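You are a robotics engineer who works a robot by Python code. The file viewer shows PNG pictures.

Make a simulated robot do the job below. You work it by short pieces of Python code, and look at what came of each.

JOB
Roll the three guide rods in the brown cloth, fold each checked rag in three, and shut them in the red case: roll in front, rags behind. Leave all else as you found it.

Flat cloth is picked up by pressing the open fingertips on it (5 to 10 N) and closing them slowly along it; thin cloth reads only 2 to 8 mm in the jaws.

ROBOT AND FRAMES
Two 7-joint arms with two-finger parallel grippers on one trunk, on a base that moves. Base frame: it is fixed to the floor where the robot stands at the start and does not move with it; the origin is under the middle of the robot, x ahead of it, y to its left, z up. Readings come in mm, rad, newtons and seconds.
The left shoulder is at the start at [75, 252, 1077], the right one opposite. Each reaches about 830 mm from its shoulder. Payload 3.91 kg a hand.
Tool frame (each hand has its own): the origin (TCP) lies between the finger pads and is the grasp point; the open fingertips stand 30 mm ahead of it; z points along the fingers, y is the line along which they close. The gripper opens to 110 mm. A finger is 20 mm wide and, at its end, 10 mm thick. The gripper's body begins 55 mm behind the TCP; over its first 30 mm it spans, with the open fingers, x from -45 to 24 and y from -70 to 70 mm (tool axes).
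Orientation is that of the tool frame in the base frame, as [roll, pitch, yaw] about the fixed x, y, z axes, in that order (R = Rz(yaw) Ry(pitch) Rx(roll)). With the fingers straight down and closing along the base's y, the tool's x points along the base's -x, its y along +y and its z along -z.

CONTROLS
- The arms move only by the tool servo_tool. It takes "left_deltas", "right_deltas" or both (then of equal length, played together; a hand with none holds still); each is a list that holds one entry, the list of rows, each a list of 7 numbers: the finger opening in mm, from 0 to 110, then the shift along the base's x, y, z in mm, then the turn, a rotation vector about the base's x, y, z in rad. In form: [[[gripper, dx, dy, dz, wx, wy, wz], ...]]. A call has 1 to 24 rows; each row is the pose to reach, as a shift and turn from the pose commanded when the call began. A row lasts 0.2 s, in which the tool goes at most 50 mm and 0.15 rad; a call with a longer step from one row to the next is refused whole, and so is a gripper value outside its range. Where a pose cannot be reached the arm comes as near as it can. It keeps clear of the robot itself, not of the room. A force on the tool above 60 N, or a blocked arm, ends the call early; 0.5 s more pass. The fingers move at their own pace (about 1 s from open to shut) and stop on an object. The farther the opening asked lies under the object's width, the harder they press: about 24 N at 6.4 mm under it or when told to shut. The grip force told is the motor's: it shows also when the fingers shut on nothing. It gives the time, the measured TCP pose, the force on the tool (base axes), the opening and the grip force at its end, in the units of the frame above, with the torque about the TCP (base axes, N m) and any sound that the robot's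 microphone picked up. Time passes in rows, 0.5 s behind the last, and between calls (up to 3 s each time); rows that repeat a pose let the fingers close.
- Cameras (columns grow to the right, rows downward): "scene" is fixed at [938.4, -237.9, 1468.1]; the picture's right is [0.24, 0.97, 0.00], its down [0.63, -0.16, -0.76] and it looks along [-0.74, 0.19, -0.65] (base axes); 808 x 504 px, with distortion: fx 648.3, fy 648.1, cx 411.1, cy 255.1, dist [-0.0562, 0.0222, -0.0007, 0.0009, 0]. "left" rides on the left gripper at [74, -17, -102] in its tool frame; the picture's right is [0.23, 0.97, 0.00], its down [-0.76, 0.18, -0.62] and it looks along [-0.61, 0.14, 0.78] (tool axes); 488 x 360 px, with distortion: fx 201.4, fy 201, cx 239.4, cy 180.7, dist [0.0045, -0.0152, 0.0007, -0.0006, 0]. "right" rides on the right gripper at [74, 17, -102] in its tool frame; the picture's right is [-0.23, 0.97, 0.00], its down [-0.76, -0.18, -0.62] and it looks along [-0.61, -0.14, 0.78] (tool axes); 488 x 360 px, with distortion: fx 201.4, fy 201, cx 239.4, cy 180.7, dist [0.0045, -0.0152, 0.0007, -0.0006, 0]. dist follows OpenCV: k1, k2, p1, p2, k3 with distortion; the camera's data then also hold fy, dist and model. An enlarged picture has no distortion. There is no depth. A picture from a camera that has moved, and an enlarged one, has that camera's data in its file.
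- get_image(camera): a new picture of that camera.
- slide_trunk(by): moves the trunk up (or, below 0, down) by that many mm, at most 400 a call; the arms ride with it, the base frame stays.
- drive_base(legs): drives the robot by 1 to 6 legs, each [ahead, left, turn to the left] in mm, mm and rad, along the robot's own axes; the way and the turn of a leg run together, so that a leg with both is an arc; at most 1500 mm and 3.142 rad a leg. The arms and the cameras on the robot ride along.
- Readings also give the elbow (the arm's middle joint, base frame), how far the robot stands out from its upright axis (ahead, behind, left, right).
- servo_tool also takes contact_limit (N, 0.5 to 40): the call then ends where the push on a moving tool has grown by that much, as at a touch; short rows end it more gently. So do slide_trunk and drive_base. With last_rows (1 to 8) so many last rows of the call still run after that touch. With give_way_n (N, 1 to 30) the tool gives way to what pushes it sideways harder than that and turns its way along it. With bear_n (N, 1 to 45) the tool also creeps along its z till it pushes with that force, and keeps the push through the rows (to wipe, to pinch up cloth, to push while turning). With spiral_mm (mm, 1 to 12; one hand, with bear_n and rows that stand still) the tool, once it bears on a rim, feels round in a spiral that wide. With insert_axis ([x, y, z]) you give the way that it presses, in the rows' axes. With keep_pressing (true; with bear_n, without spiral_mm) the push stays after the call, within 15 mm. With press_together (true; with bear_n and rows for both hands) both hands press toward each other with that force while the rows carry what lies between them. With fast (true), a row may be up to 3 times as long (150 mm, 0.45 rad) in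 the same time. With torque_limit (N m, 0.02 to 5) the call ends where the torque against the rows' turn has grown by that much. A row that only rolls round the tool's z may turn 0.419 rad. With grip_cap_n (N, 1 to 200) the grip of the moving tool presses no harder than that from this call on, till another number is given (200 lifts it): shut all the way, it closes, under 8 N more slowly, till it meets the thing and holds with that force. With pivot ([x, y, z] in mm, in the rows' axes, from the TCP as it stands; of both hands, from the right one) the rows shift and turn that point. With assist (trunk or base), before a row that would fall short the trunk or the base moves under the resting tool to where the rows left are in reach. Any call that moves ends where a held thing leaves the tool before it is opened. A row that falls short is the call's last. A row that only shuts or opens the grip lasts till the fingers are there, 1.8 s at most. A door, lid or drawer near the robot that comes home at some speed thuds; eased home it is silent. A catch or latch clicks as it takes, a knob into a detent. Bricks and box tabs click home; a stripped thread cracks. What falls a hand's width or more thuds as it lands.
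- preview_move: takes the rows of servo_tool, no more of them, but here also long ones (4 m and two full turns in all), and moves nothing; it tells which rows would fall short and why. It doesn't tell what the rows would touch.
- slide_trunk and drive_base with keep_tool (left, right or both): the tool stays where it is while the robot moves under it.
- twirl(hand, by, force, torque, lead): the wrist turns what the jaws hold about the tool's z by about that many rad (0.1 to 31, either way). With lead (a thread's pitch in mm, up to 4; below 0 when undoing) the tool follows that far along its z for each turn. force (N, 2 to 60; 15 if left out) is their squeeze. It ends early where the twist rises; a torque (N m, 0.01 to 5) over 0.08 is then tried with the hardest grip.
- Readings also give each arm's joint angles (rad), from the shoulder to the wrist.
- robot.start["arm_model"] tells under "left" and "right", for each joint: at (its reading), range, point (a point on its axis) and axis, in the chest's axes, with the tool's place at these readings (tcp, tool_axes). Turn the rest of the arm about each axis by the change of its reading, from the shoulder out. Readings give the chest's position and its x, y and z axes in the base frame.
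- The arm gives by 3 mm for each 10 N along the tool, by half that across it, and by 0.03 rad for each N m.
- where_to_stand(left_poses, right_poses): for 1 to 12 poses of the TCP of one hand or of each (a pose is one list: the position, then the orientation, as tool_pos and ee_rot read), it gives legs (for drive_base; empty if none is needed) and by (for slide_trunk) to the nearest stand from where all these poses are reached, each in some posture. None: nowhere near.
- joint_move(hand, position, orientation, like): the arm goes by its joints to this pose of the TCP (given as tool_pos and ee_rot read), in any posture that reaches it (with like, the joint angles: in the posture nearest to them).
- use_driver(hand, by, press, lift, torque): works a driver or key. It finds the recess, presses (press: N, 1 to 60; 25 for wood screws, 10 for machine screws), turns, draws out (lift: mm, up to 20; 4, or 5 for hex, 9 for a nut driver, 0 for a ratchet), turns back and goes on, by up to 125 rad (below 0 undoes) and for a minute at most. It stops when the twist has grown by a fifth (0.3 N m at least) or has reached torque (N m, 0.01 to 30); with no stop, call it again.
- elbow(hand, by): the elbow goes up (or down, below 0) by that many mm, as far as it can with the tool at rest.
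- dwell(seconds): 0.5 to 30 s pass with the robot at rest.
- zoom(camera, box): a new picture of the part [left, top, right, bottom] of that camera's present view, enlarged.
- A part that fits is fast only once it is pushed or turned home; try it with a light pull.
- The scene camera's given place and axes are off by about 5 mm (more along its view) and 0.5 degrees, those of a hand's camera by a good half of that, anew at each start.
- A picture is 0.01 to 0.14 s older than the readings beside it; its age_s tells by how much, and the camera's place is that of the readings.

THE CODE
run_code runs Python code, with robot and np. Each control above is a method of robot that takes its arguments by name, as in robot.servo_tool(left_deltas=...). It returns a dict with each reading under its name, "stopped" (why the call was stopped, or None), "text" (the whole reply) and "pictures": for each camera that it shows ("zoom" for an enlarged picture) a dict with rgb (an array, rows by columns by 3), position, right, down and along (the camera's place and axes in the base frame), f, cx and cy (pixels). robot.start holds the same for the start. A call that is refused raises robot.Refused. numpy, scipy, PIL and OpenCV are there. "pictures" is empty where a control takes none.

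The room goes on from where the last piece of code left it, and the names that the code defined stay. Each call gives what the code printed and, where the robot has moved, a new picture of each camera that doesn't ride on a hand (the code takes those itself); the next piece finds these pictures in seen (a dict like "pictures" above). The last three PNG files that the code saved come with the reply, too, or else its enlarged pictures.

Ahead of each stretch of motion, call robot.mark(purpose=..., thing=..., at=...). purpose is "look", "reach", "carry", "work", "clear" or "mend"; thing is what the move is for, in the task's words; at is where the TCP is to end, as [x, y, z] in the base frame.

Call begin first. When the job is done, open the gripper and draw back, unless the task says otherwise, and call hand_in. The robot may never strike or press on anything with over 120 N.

Request:
begin()

```text
The code runs in /workdir/runs/start0.
t: 0.0
left_tool_pos: [492.3, 112.2, 1075.5]
left_ee_rot: [3.14, 0.007, 3.14]
left_contact_force: [0.0, 0.0, 0.0]
left_moment: [0.0, 0.0, 0.0]
left_width: 109.9
left_grasp_force: 0.2
left_joint angles: [2.59, 0.489, -1.635, 1.653, -1.148, 1.691, -1.967]
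left_elbow: [350.0, 382.0, 1216.1]
right_tool_pos: [404.5, -339.6, 1059.0]
right_ee_rot: [3.141, 0.004, 3.138]
right_contact_force: [0.0, 0.0, 0.0]
right_moment: [0.0, 0.0, 0.0]
right_width: 109.9
right_grasp_force: 0.2
right_joint angles: [0.286, 2.175, 0.52, 2.061, 2.173, -1.459, 0.698]
right_elbow: [152.0, -516.9, 1264.9]
trunk travel left (down, up): [-341.0, 174.0]
robot x, y, heading: [-0.6, -1.7, 0.003]
stands out: [540.0, 310.0, 450.0, 600.0]
chest position: [57.6, 0.0, 1087.6]
chest axes: [[0.8542, 0.0, -0.5199], [0.0, 1.0, 0.0], [0.5199, 0.0, 0.8542]]
at 0 s; pictures: scene
```

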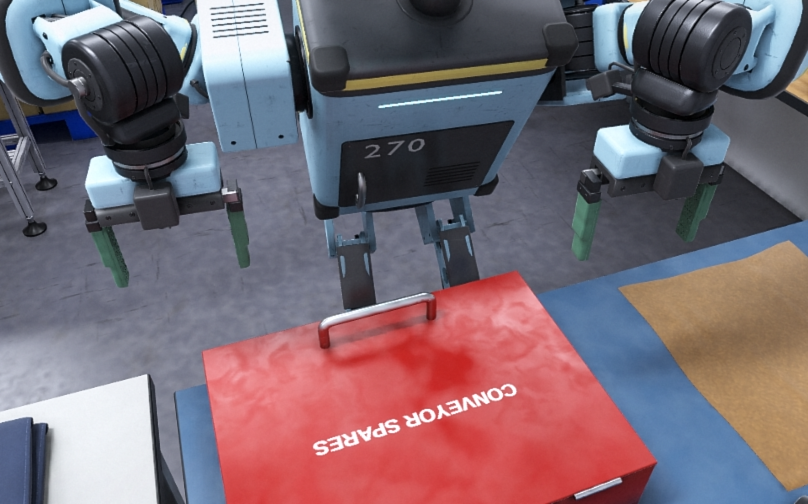

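```python
from PIL import Image
import cv2
def save(p,name,s=2):
    im=Image.fromarray(np.asarray(p['rgb']).astype(np.uint8))
    im=im.resize((im.width*s,im.height*s),Image.LANCZOS); im.save(name)
L=robot.get_image(camera='left'); R=robot.get_image(camera='right')
print(L['text']); 
for k,v in L['pictures']['left'].items():
    if k!='rgb': print(k,v)
save(L['pictures']['left'],'l.png'); save(R['pictures']['right'],'r.png')
print(robot.start.keys())
print(robot.start['arm_model'])
save(robot.start['pictures']['scene'],'s.png')
```

```text
taken
position [ 418.    95.8 1177.9]
right [-2.261e-01  9.741e-01  2.000e-04]
down [0.7571 0.1757 0.6292]
along [ 0.6128  0.1424 -0.7772]
f 201.4
cx 239.4
cy 180.7
fy 201.0
dist [ 0.0045 -0.0152  0.0007 -0.0006  0.    ]
model radial
age_s 0.05
dict_keys(['stopped', 'text', 't', 'left_tool_pos', 'left_ee_rot', 'left_contact_force', 'left_moment', 'left_width', 'left_grasp_force', 'left_joint angles', 'left_elbow', 'right_tool_pos', 'right_ee_rot', 'right_contact_force', 'right_moment', 'right_width', 'right_grasp_force', 'right_joint angles', 'right_elbow', 'trunk travel left (down, up)', 'robot x, y, heading', 'stands out', 'chest position', 'chest axes', 'pictures', 'arm_model'])
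{'left': {'at': [2.59042, 0.48869, -1.6359, 1.65318, -1.14825, 1.69105, -1.96751], 'range': [[-1.15192, 2.96706], [-0.40143, 2.56563], [-2.56563, 2.56563], [0.03491, 2.51327], [-2.86234, 2.86234], [-2.00713, 2.00713], [-3.00197, 3.00197]], 'point': [[20.0, 182.0, 0.0], [20.0, 252.0, 0.0], [66.2, 298.9, 75.1], [182.9, 381.8, 261.3], [223.2, 303.5, 314.4], [277.8, 112.0, 377.4], [306.8, 112.1, 330.6]], 'axis': [[0.0, -1.0, 0.0], [-0.8519, 0.0, 0.5237], [-0.4624, -0.4694, -0.7522], [0.8341, 0.0574, -0.5486], [-0.2616, 0.9168, -0.3018], [0.785, 0.3841, 0.4861], [-0.5262, -0.001, 0.8504]], 'slides': [False, False, False, False, False, False, False], 'tcp': [377.8, 112.2, 215.8], 'tool_axes': [[-0.8504, 0.0025, -0.5262], [0.0016, 1.0, 0.0022], [0.5262, 0.001, -0.8504]]}, 'right': {'at': [0.28623, 2.17555, 0.51924, 2.06054, 2.17328, -1.45927, 0.69796], 'range': [[-1.15192, 2.96706], [-0.40143, 2.56563], [-2.56563, 2.56563], [0.03491, 2.51327], [-2.86234, 2.86234], [-2.00713, 2.00713], [-3.00197, 3.00197]], 'point': [[20.0, -182.0, 0.0], [20.0, -252.0, 0.0], [4.0, -334.1, 54.5], [-11.9, -517.3, 200.6], [63.7, -472.6, 254.0], [211.7, -339.7, 317.8], [240.5, -339.7, 270.9]], 'axis': [[0.0, -1.0, 0.0], [-0.9593, 0.0, -0.2823], [-0.1605, -0.8227, 0.5454], [-0.6777, 0.4936, 0.5451], [0.7087, 0.636, 0.3053], [0.5456, -0.7685, 0.3344], [0.5233, 0.0007, -0.8521]], 'slides': [False, False, False, False, False, False, False], 'tcp': [311.2, -339.6, 155.9], 'tool_axes': [[-0.8521, 0.0035, -0.5233], [0.0026, 1.0, 0.0025], [0.5233, 0.0007, -0.8521]]}}
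at 0 s; pictures: l.png, r.png, s.png
```

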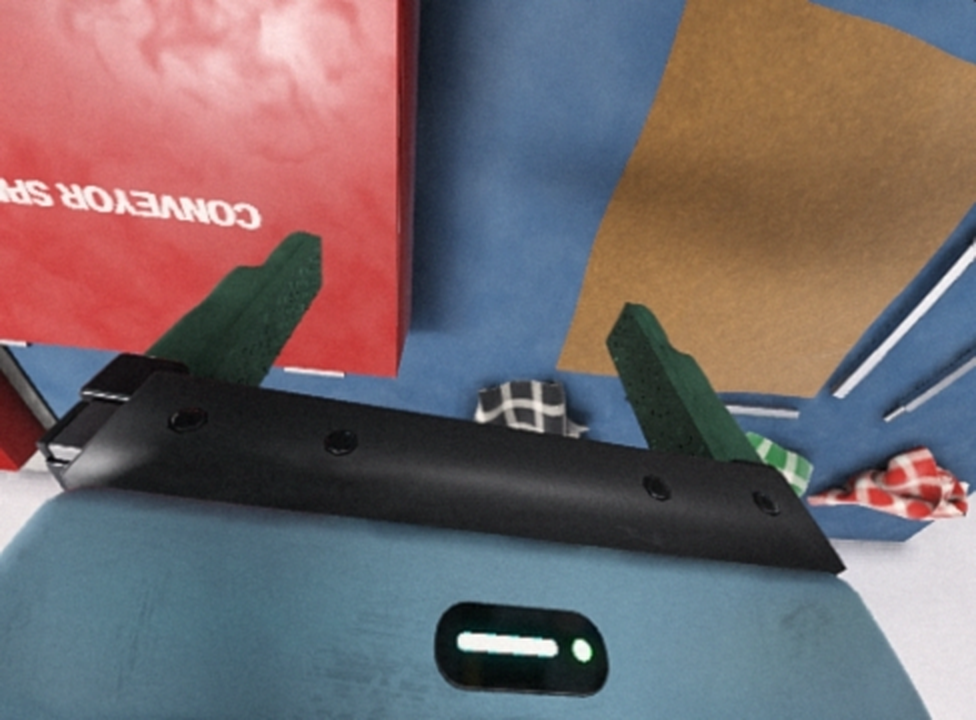

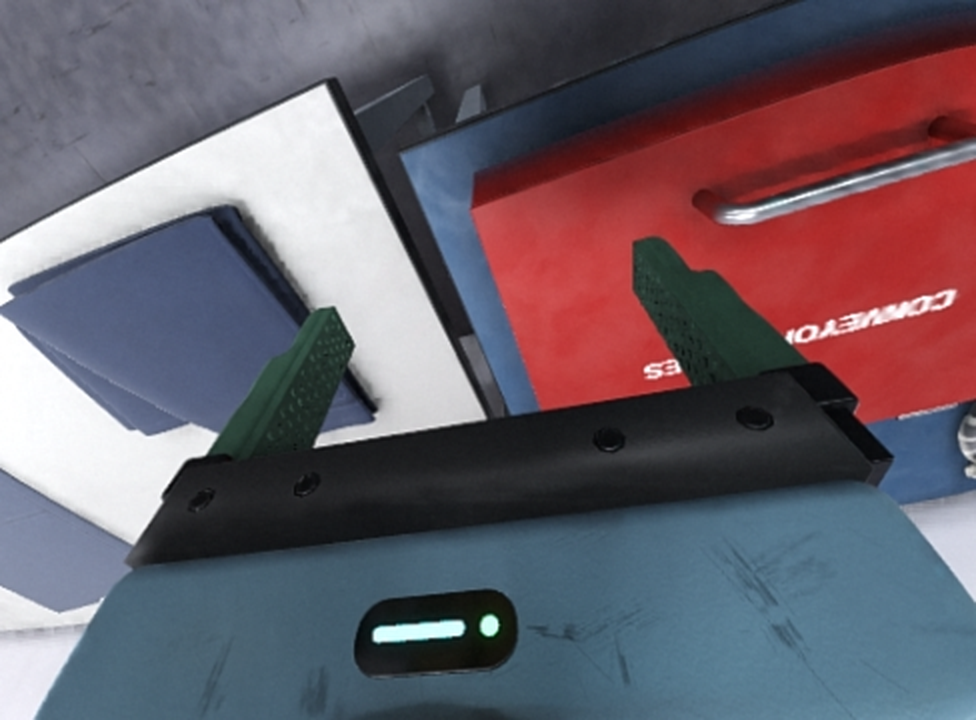

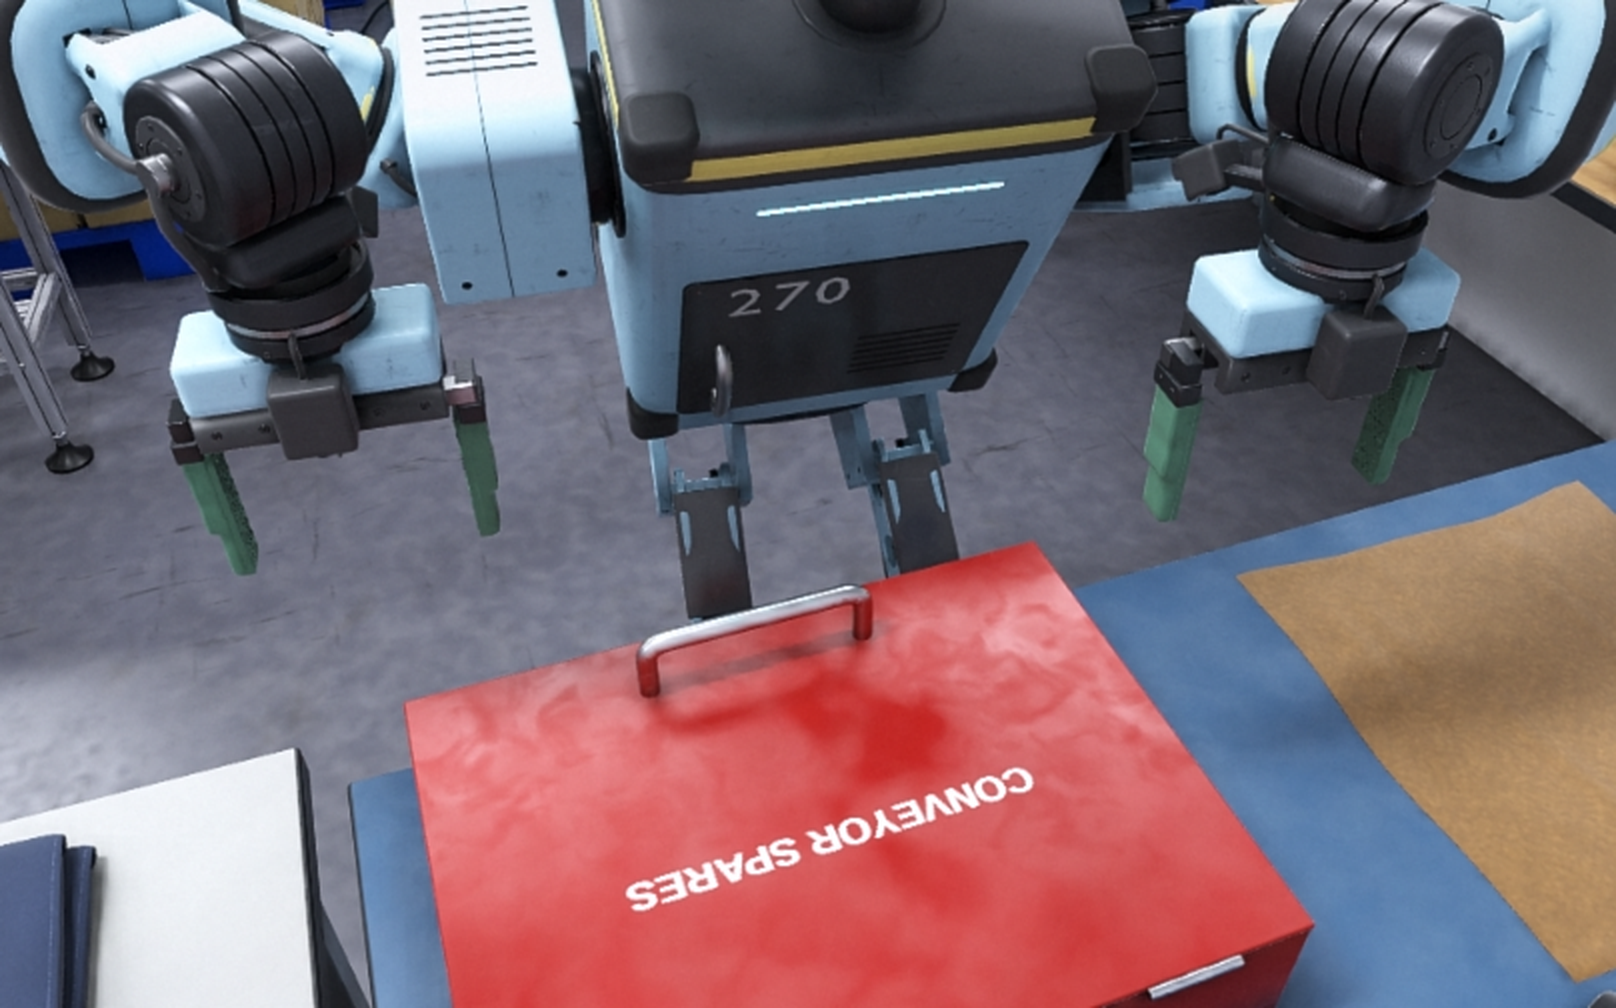

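```python
from scipy.spatial.transform import Rotation as Rot
def K(p): return np.array([[p['f'],0,p['cx']],[0,p.get('fy',p['f']),p['cy']],[0,0,1.]])
def D(p):
    d=p.get('dist',None)
    return np.zeros(5) if d is None else np.array(d,float)
def RM(p): return np.array([p['right'],p['down'],p['along']],float)
def ray(p,u,v):
    n=cv2.undistortPoints(np.array([[[u,v]]],float),K(p),D(p))[0,0]
    d=RM(p).T@np.array([n[0],n[1],1.]); return np.array(p['position'],float),d/np.linalg.norm(d)
def onz(p,u,v,z):
    o,d=ray(p,u,v); return o+d*(z-o[2])/d[2]
def proj(p,P):
    P=np.atleast_2d(np.array(P,float)); c=(P-np.array(p['position']))@RM(p).T
    x=c[:,0]/c[:,2]; y=c[:,1]/c[:,2]; k1,k2,p1,p2,k3=D(p)
    r2=x*x+y*y; rr=1+k1*r2+k2*r2*r2+k3*r2**3
    xd=x*rr+2*p1*x*y+p2*(r2+2*x*x); yd=y*rr+p1*(r2+2*y*y)+2*p2*x*y
    k=K(p); uv=np.stack([k[0,0]*xd+k[0,2],k[1,1]*yd+k[1,2]],1)
    uv[(c[:,2]<=0)|(r2>2.6)]=-1e4
    return uv
def tri(*obs):
    A=np.zeros((3,3)); b=np.zeros(3); rs=[]
    for p,u,v in obs:
        o,d=ray(p,u,v); M=np.eye(3)-np.outer(d,d); A+=M; b+=M@o; rs.append((o,M))
    X=np.linalg.solve(A,b); return X.round(1),[round(float(np.linalg.norm(M@(X-o))),1) for o,M in rs]
def ortho(p,z,xr,yr,s=1.0,grid=50,name=None):
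    # top-down: up=+x, left=+y
    xs=np.arange(xr[1],xr[0],-1/s); ys=np.arange(yr[1],yr[0],-1/s)
    X,Y=np.meshgrid(xs,ys,indexing='ij')
    uv=proj(p,np.stack([X.ravel(),Y.ravel(),np.full(X.size,z)],1)).astype(np.float32)
    im=cv2.remap(np.ascontiguousarray(p['rgb']).astype(np.uint8),uv[:,0].reshape(X.shape),uv[:,1].reshape(X.shape),cv2.INTER_CUBIC)
    if grid:
        ov=im.copy()
        for x in range(int(np.ceil(xr[0]/grid))*grid,int(xr[1]),grid):
            r=int(round((xr[1]-x)*s)); cv2.line(ov,(0,r),(im.shape[1],r),(255,255,0),1)
        for y in range(int(np.ceil(yr[0]/grid))*grid,int(yr[1]),grid):
            c=int(round((yr[1]-y)*s)); cv2.line(ov,(c,0),(c,im.shape[0]),(255,255,0),1)
        im=cv2.addWeighted(ov,0.3,im,0.7,0)
        for x in range(int(np.ceil(xr[0]/grid))*grid,int(xr[1]),grid):
            r=int(round((xr[1]-x)*s)); cv2.putText(im,str(x),(2,r-2),0,0.4,(255,255,0),1)
        for y in range(int(np.ceil(yr[0]/grid))*grid,int(yr[1]),grid):
            c=int(round((yr[1]-y)*s)); cv2.putText(im,str(y),(c+2,12),0,0.4,(255,255,0),1)
    if name: Image.fromarray(im).save(name)
    return im
L0=L['pictures']['left']; R0=R['pictures']['right']; S0=robot.start['pictures']['scene']
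print('case corner front-right', tri((S0,203,351),(R0,236,104)))
print('case corner back-left', tri((S0,656,463),(L0,198.5,188)))
print('table corner front-right', tri((S0,175,392),(R0,200,76)))
print('white table corner', tri((S0,148,374),(R0,164,39)))
print('cloth corner back-right', tri((S0,787,490),(L0,279,185)))
print('handle right foot', tri((S0,325,345),(R0,352,100)))
z=robot.zoom(camera='left',box=[340,100,488,280]); save(z['pictures']['zoom'],'z1.png',1); print(z['pictures']['zoom']['rgb'].shape)
z=robot.zoom(camera='left',box=[220,160,420,260]); save(z['pictures']['zoom'],'z2.png',1)
```

```text
case corner front-right (array([ 409. , -346.1,  909.6]), [2.4, 2.4])
case corner back-left (array([663.7,  78.2, 907.6]), [0.1, 0.1])
table corner front-right (array([ 383.4, -398.7,  817.9]), [3.0, 3.0])
white table corner (array([ 326.5, -438.9,  796.4]), [3.9, 3.9])
cloth corner back-right (array([689.3, 251.2, 821.9]), [1.9, 1.9])
handle right foot (array([ 435.2, -209.6,  913.2]), [2.6, 2.6])
(360, 488, 3)
at 0 s; pictures: z1.png, z2.png
```

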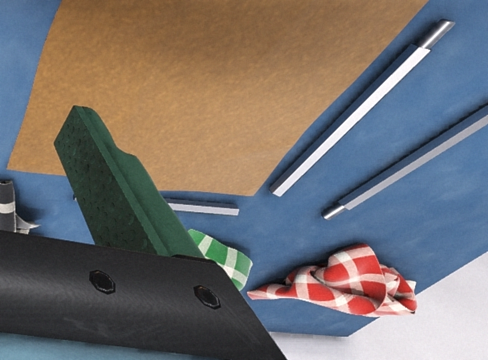

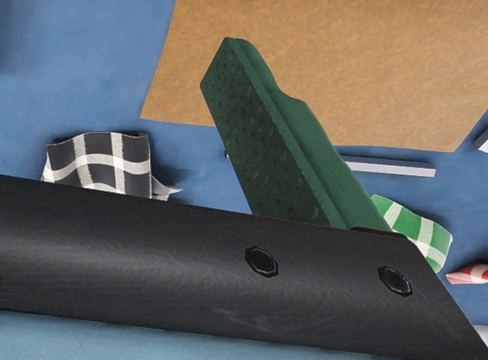

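```python
a=ortho(L0,820,(300,1250),(-500,1100),0.9,name='o1.png')
b=ortho(S0,820,(300,900),(-600,700),1.0,name='o2.png')
c=ortho(R0,820,(200,1200),(-1000,400),0.9,name='o3.png')
```

```text
at 0 s; pictures: o1.png, o2.png, o3.png
```

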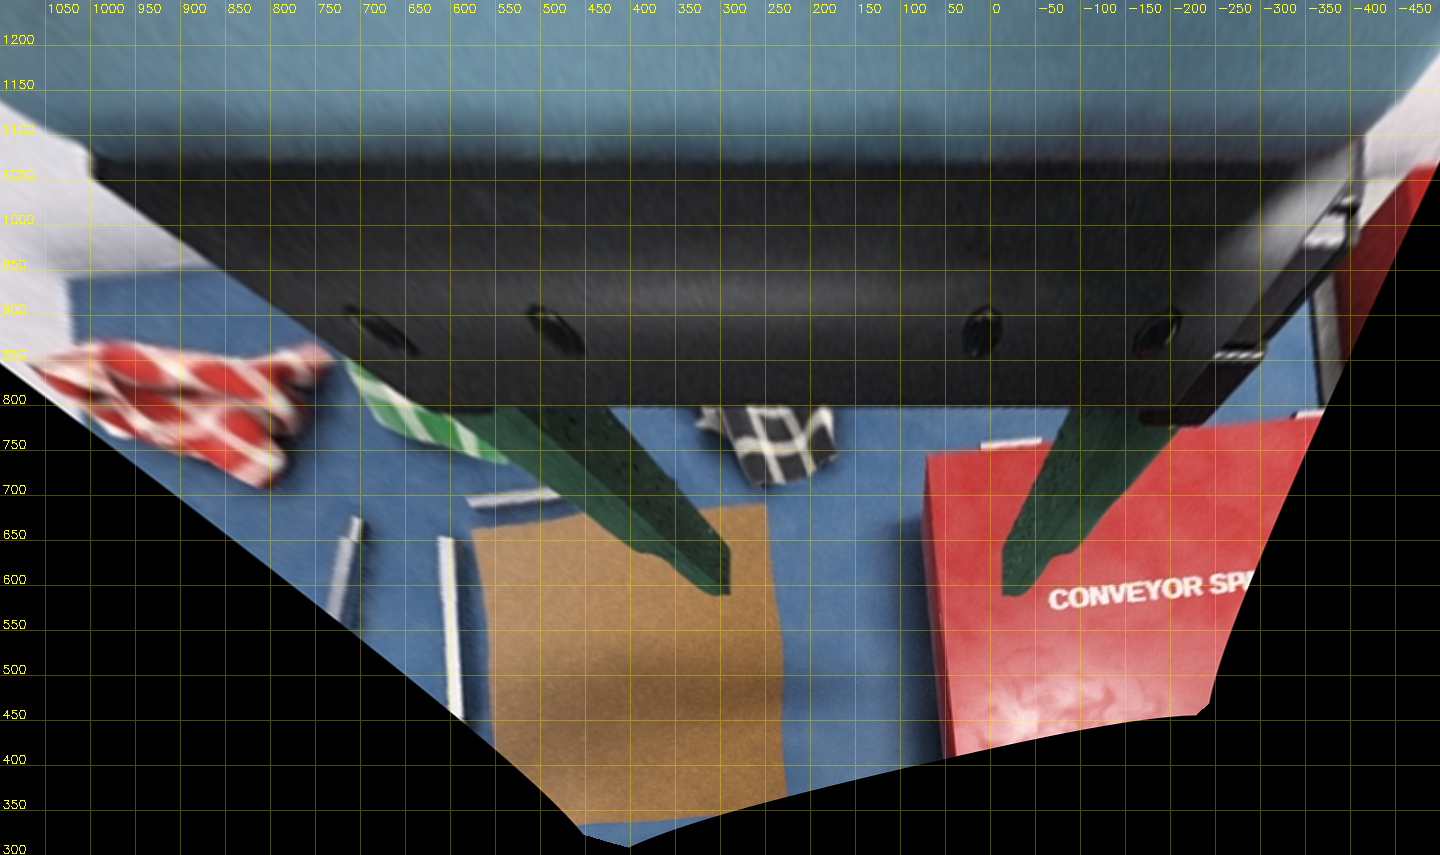

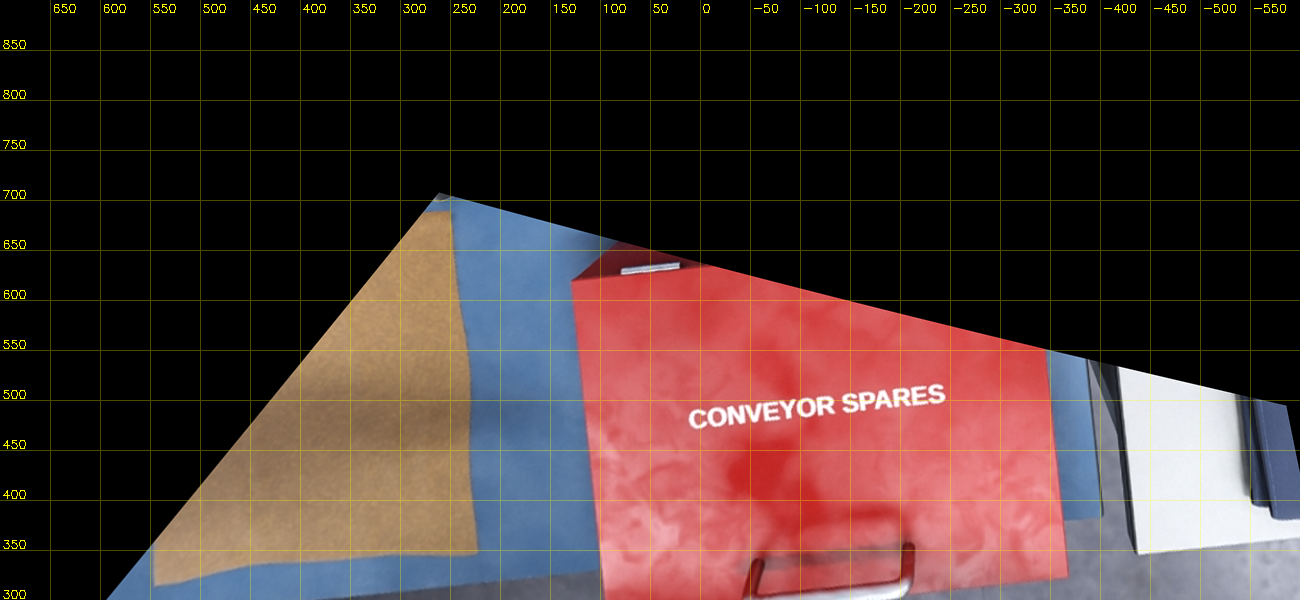

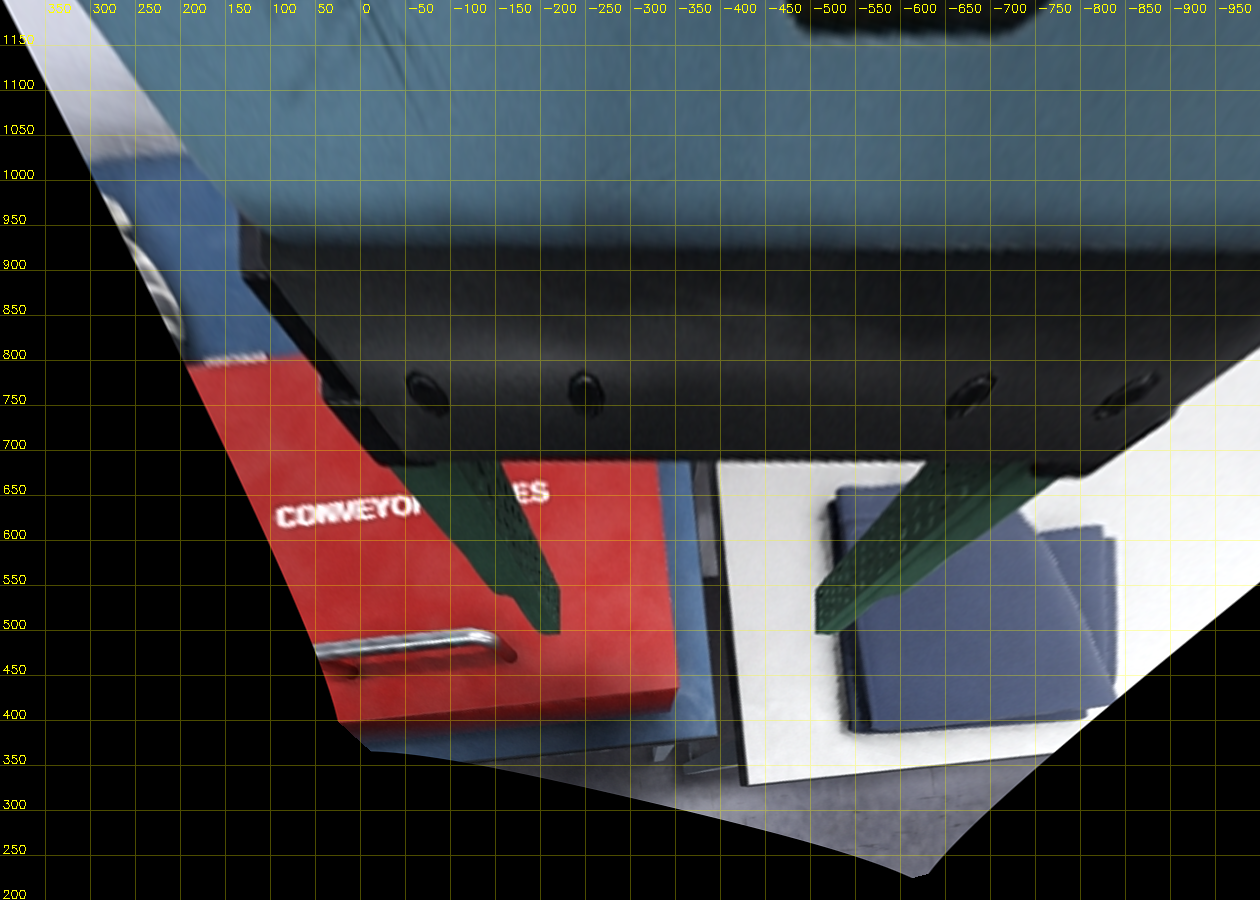

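```python
Z1=robot.zoom(camera='scene',box=[290,270,470,382])['pictures']['zoom']; save(Z1,'z1.png',1)
Z2=robot.zoom(camera='right',box=[330,20,488,136])['pictures']['zoom']; save(Z2,'z2.png',2)
Z3=robot.zoom(camera='scene',box=[540,410,690,504])['pictures']['zoom']; save(Z3,'z3.png',1)
for n,(u,v) in dict(FR=(203,351),FL=(517,271),BL=(656,463)).items(): print(n,onz(S0,u,v,908).round(1))
print(onz(L0,198.5,188,908), onz(R0,236,104,908))
print({k:v for k,v in Z1.items() if k!='rgb'})
```

```text
FR [ 407.5 -348.8  908. ]
FL [366.4  48.1 908. ]
BL [663.9  77.9 908. ]
[663.47670632  78.29473922 908.        ] [ 409.26436987 -343.86575638  908.        ]
{'position': array([ 938.4, -237.9, 1468.1]), 'right': array([0.245 , 0.9695, 0.    ]), 'down': array([ 0.6293, -0.1591, -0.7607]), 'along': array([-0.7375,  0.1864, -0.6491]), 'f': 2898.2, 'cx': 543.9, 'cy': -65.3, 'age_s': 0.051}
at 0 s; pictures: z1.png, z2.png, z3.png
```

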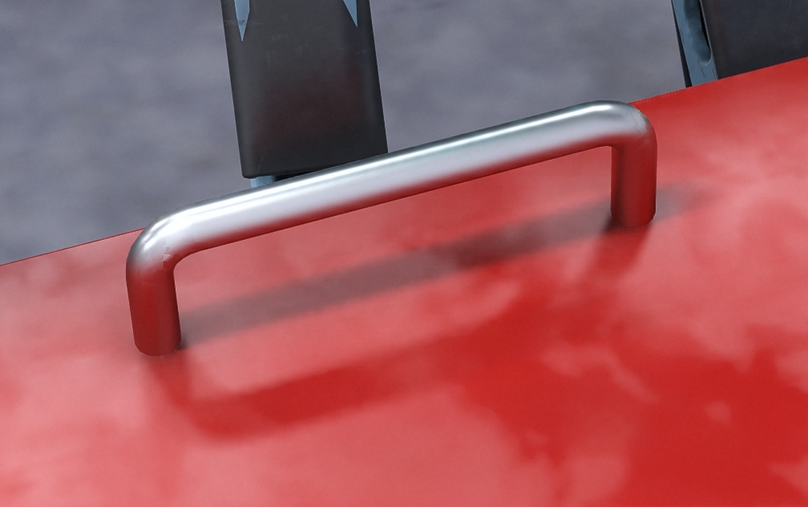

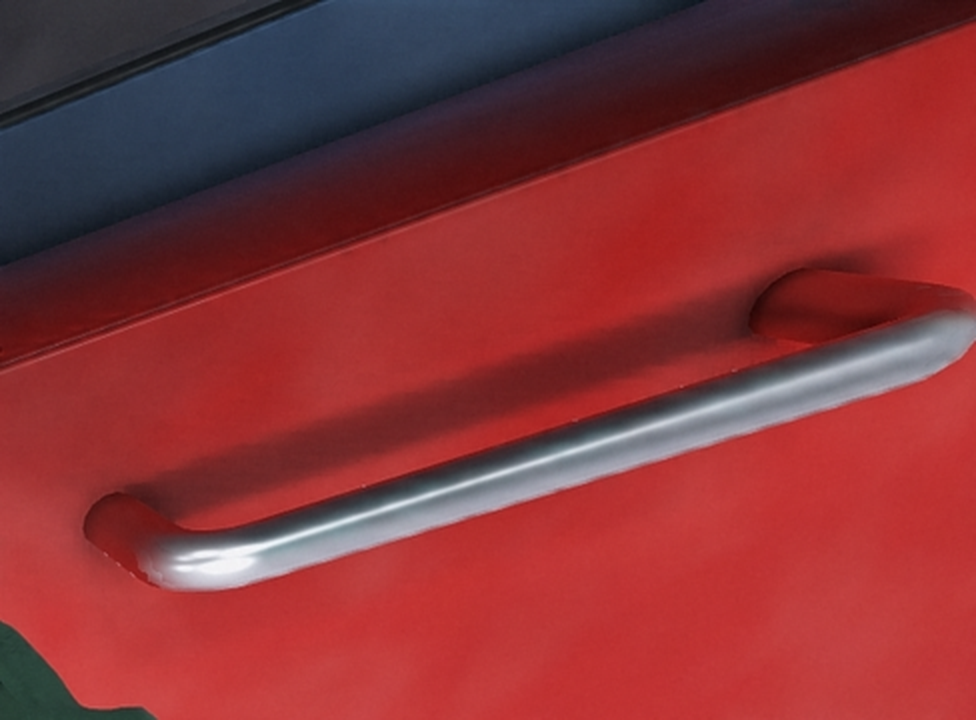

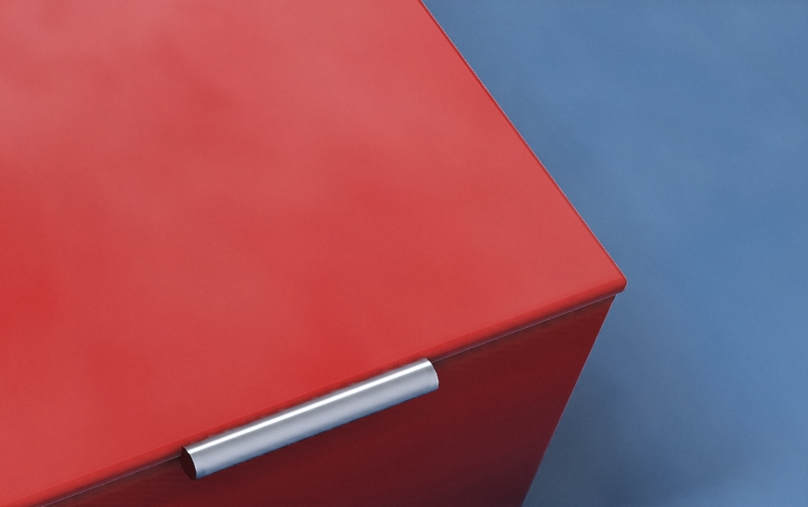

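```python
fR=tri((Z1,158,342),(Z2,115/2,522/2)); fL=tri((Z1,633,213),(Z2,790/2,305/2))
print(fR,fL)
print(onz(Z1,158,342,908),onz(Z1,633,213,908))
# bar: scene rays through the bar centre line, cut with vertical plane through the feet
a=onz(Z1,158,342,908); b=onz(Z1,633,213,908); u=(b-a)/np.linalg.norm(b-a); n=np.array([u[1],-u[0],0]); print(u,n,np.arctan2(n[1],n[0]))
o,d=ray(Z1,400,176); t=((a-o)@n)/(d@n); print('bar',o+t*d)
a2=onz(Z2,115/2,522/2,908); o,d=ray(Z2,560/2,468/2); t=((a2-o)@n)/(d@n); print('bar (right cam)',o+t*d,a2,onz(Z2,790/2,305/2,908))
print('hinge',onz(Z3,189,462,904),onz(Z3,431,374,904))
print(onz(L0,286/2,369/2,904),onz(L0,343/2,375/2,904))
```

```text
(array([ 435.6, -209.6,  912.2]), [2.8, 2.8]) (array([421.7, -81.4, 913.1]), [2.3, 2.3])
[ 433.36292728 -212.006439    908.        ] [419.10223468 -82.05935317 908.        ]
[-0.10908738  0.99403216  0.        ] [0.99403216 0.10908738 0.        ] 0.10930490449604119
bar [ 426.12494452 -146.05208504  944.68356717]
bar (right cam) [ 429.85354059 -140.5526128   946.41436391] [ 436.90412298 -204.79932649  908.        ] [423.1882991  -73.43537542 908.        ]
hinge [674.79905587 -13.03809191 904.        ] [669.79986039  37.24712207 904.        ]
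[681.01239099 -18.71026187 904.        ] [676.84320421  30.67536841 904.        ]
at 0 s; pictures: none, as the robot has not moved
```

```python
from scipy.optimize import least_squares
def sym(pa,pb):
    f=lambda q: np.r_[proj(S0,[q[0],-q[1],q[2]])[0]-pa, proj(S0,[q[0],q[1],q[2]])[0]-pb]
    r=least_squares(f,[100,100,800]); return r.x.round(),r.fun.round(1)
print('chest bottom',sym((326,212),(490,187)))
print('chest top',sym((330,72),(562,45)))
print('legs',sym((357,305),(463,282)),sym((355,247),(456,228)))
TH=0.103
F=np.array([np.cos(TH),np.sin(TH),0]); LF=np.array([-np.sin(TH),np.cos(TH),0]); EZ=np.array([0,0,1.])
def T(f,l,z): return f*F+l*LF+z*EZ
def Ti(P): P=np.array(P,float); return np.stack([P@F,P@LF,P@EZ],-1)
R_DOWN=np.diag([-1.,1,-1])
def ori(yaw=0,tilt=0,side=0):
    # yaw about z (table frame), then tilt: fingers lean to +f, side: fingers lean to +l
    return Rot.from_rotvec(F*side).as_matrix()@Rot.from_rotvec(-LF*tilt).as_matrix()@Rot.from_rotvec(EZ*(TH+yaw)).as_matrix()@R_DOWN
def rpy(Rm): return Rot.from_matrix(Rm).as_euler('xyz').tolist()
def pose(P,Rm): return list(map(float,P))+rpy(Rm)
HF,HZ=671,904
def bar(phi): 
    r=np.array([-260,42.]); c,s=np.cos(phi),np.sin(phi)
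    return T(HF+c*r[0]+s*r[1],-186,HZ-s*r[0]+c*r[1])
for yaw in (np.pi/2,-np.pi/2):
  for aend in (0,-10):
    ps=[]
    for ph,a in ((0,20),(35,20),(70,10),(105,aend)):
        Rm=ori(yaw,np.radians(a)); ps.append(pose(bar(np.radians(ph))-10*Rm[:,2],Rm))
    r=robot.where_to_stand(right_poses=ps); print(yaw,aend,r['text'])
```

```text
chest bottom (array([-12., 157., 769.]), array([-0.1, -0.4,  0.1,  0.4]))
chest top (array([ 197.,  152., 1131.]), array([-0.1, -1.3,  0.1,  1.4]))
legs (array([ -5., 114., 533.]), array([-0.4, -2.1,  0.4,  2.2])) (array([-43., 105., 653.]), array([-0.2, -1.4,  0.2,  1.5]))
1.5707963267948966 0 legs: [[300.0, 375.0, 0.0]]
by: 100.0
1.5707963267948966 -10 legs: [[225.0, 300.0, 0.0], [0.0, 0.0, 0.524]]
by: 100.0
-1.5707963267948966 0 legs: [[300.0, 375.0, 0.0]]
by: 100.0
-1.5707963267948966 -10 legs: [[225.0, 300.0, 0.0], [0.0, 0.0, 0.524]]
by: 100.0
at 0 s; pictures: scene
```

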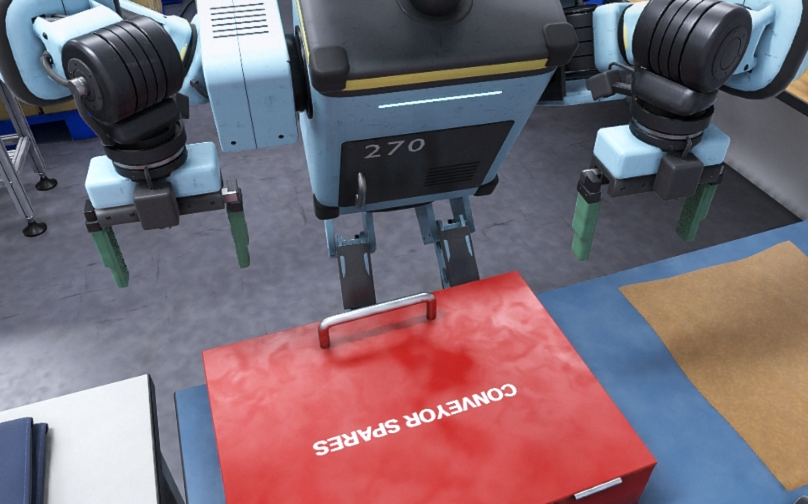

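```python
ST={'r':robot.start}
def upd(r):
    ST['r']=r; return r
def brief(r):
    out=[f"t={r['t']} stopped={r['stopped']}"]
    for h in ('left','right'):
        out.append(f"{h}: T{Ti(r[h+'_tool_pos']).round(1)} w={r[h+'_width']} g={r[h+'_grasp_force']} F={Ti(r[h+'_contact_force']).round(1)} q={r[h+'_joint angles']} elbowT={Ti(r[h+'_elbow']).round()}")
    print('\n'.join(out))
def pic(h): return robot.get_image(camera=h)['pictures'][h]
def orthoT(p,z,fr,lr,s=1.0,grid=50,name=None):
    q=dict(p); q['position']=Ti(p['position']); 
    for k in ('right','down','along'): q[k]=Ti(p[k])
    return ortho(q,z,fr,lr,s,grid,name)
tgt=T(40,347,0)
robot.mark(purpose='reach',thing='guide rods and brown cloth',at=T(532,459,1075).tolist())
# a leg with a turn is an arc: the chord is turned by half the turn
d=tgt[:2]-np.array([-0.6,-1.7]); a=-(0.003+0.05); dl=np.array([[np.cos(a),-np.sin(a)],[np.sin(a),np.cos(a)]])@d
r=upd(robot.drive_base(legs=[[float(dl[0]),float(dl[1]),0.100]])); print(r['text'])
L1=pic('left'); R1=pic('right'); save(L1,'l.png'); save(R1,'r.png')
orthoT(L1,820,(330,1050),(0,1050),1.3,name='o1.png');
```

```text
t: 3.9
left_tool_pos: [484.1, 511.7, 1075.3]
left_ee_rot: [3.14, 0.007, -3.044]
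left_contact_force: [-0.1, -0.1, 0.4]
left_moment: [0.02, -0.02, 0.0]
left_width: 109.9
left_grasp_force: 0.0
left_joint angles: [2.59, 0.489, -1.635, 1.653, -1.148, 1.691, -1.967]
left_elbow: [315.0, 764.8, 1216.0]
right_tool_pos: [441.9, 53.1, 1059.0]
right_ee_rot: [3.141, 0.003, -3.044]
right_contact_force: [-0.1, 0.2, 0.0]
right_moment: [-0.02, -0.02, 0.0]
right_width: 109.9
right_grasp_force: 0.0
right_joint angles: [0.286, 2.175, 0.52, 2.061, 2.173, -1.459, 0.698]
right_elbow: [207.9, -149.1, 1265.2]
trunk travel left (down, up): [-341.0, 174.0]
robot x, y, heading: [7.4, 353.0, 0.102]
stands out: [540.0, 310.0, 450.0, 600.0]
chest position: [62.8, 356.6, 1087.4]
chest axes: [[0.8499, 0.0856, -0.5199], [-0.1003, 0.995, -0.0002], [0.5173, 0.0523, 0.8542]]
at 4 s; pictures: scene, l.png, r.png, o1.png
```

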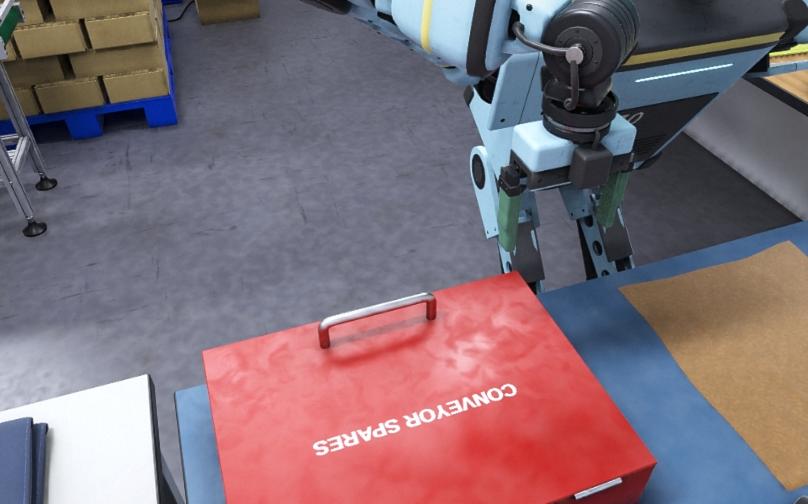

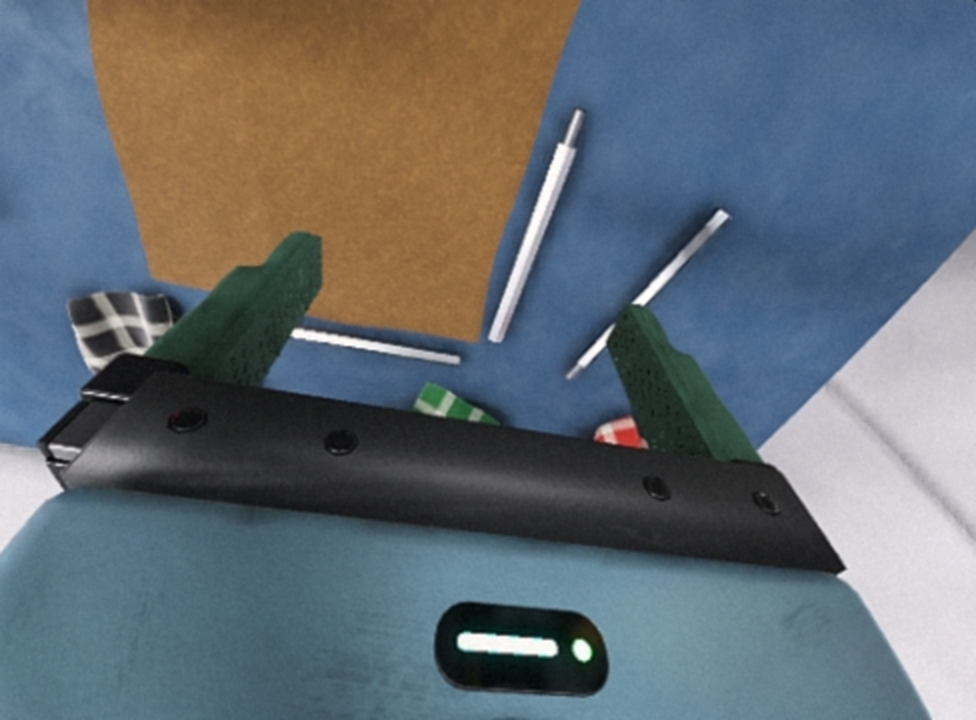

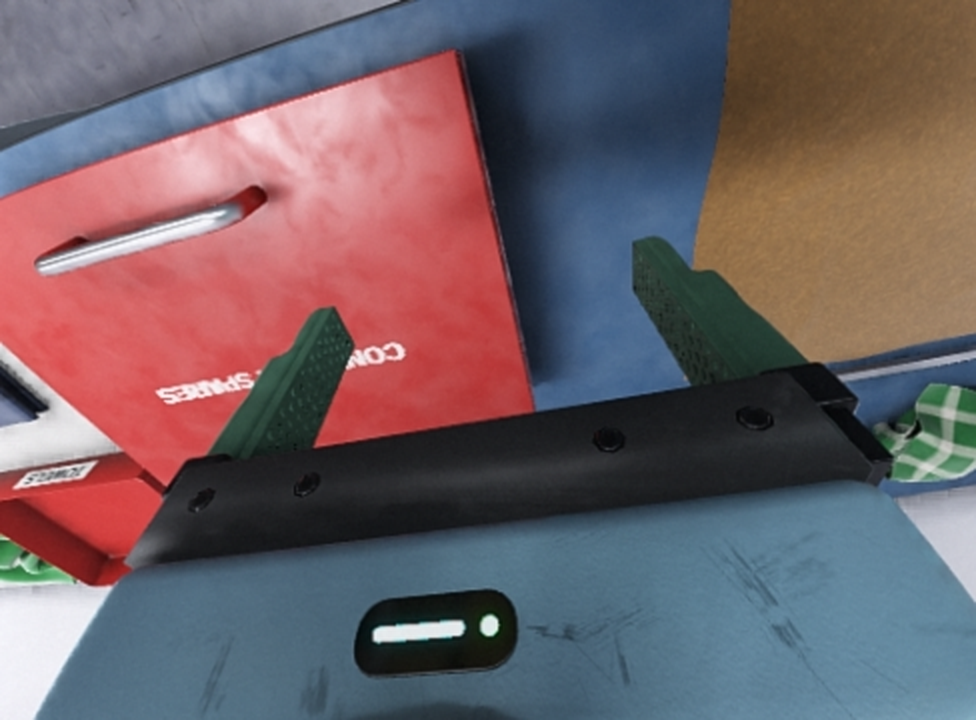

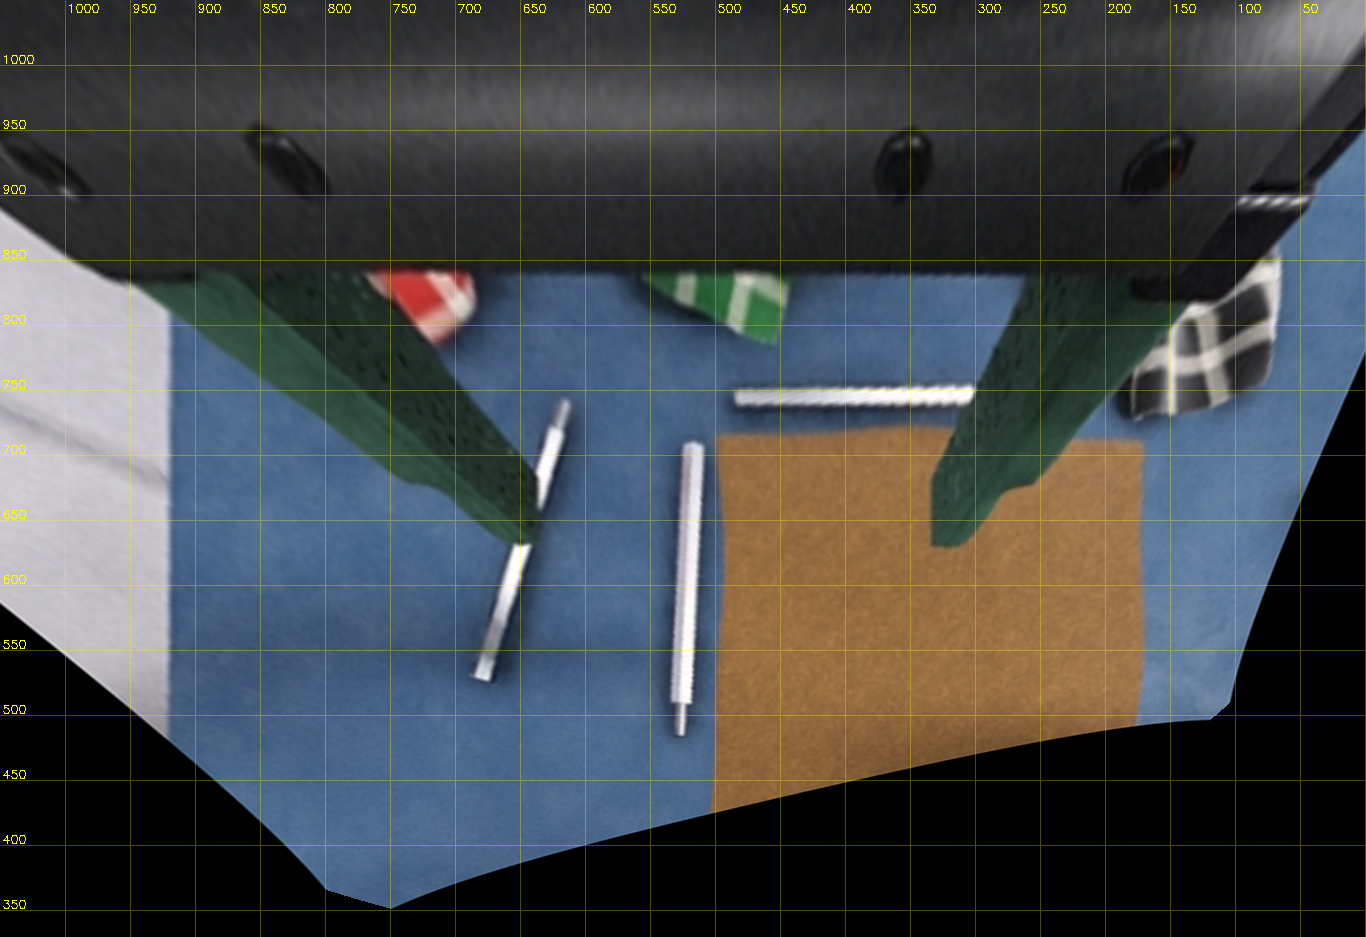

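```python
Za=robot.zoom(camera='right',box=[0,210,120,298])['pictures']['zoom']; save(Za,'z1.png',2)
Zb=robot.zoom(camera='right',box=[388,160,488,260])['pictures']['zoom']; save(Zb,'z2.png',2)
Zc=robot.zoom(camera='left',box=[200,40,400,200])['pictures']['zoom']; save(Zc,'z3.png',2)
```

```text
at 4 s; pictures: z1.png, z2.png, z3.png
```

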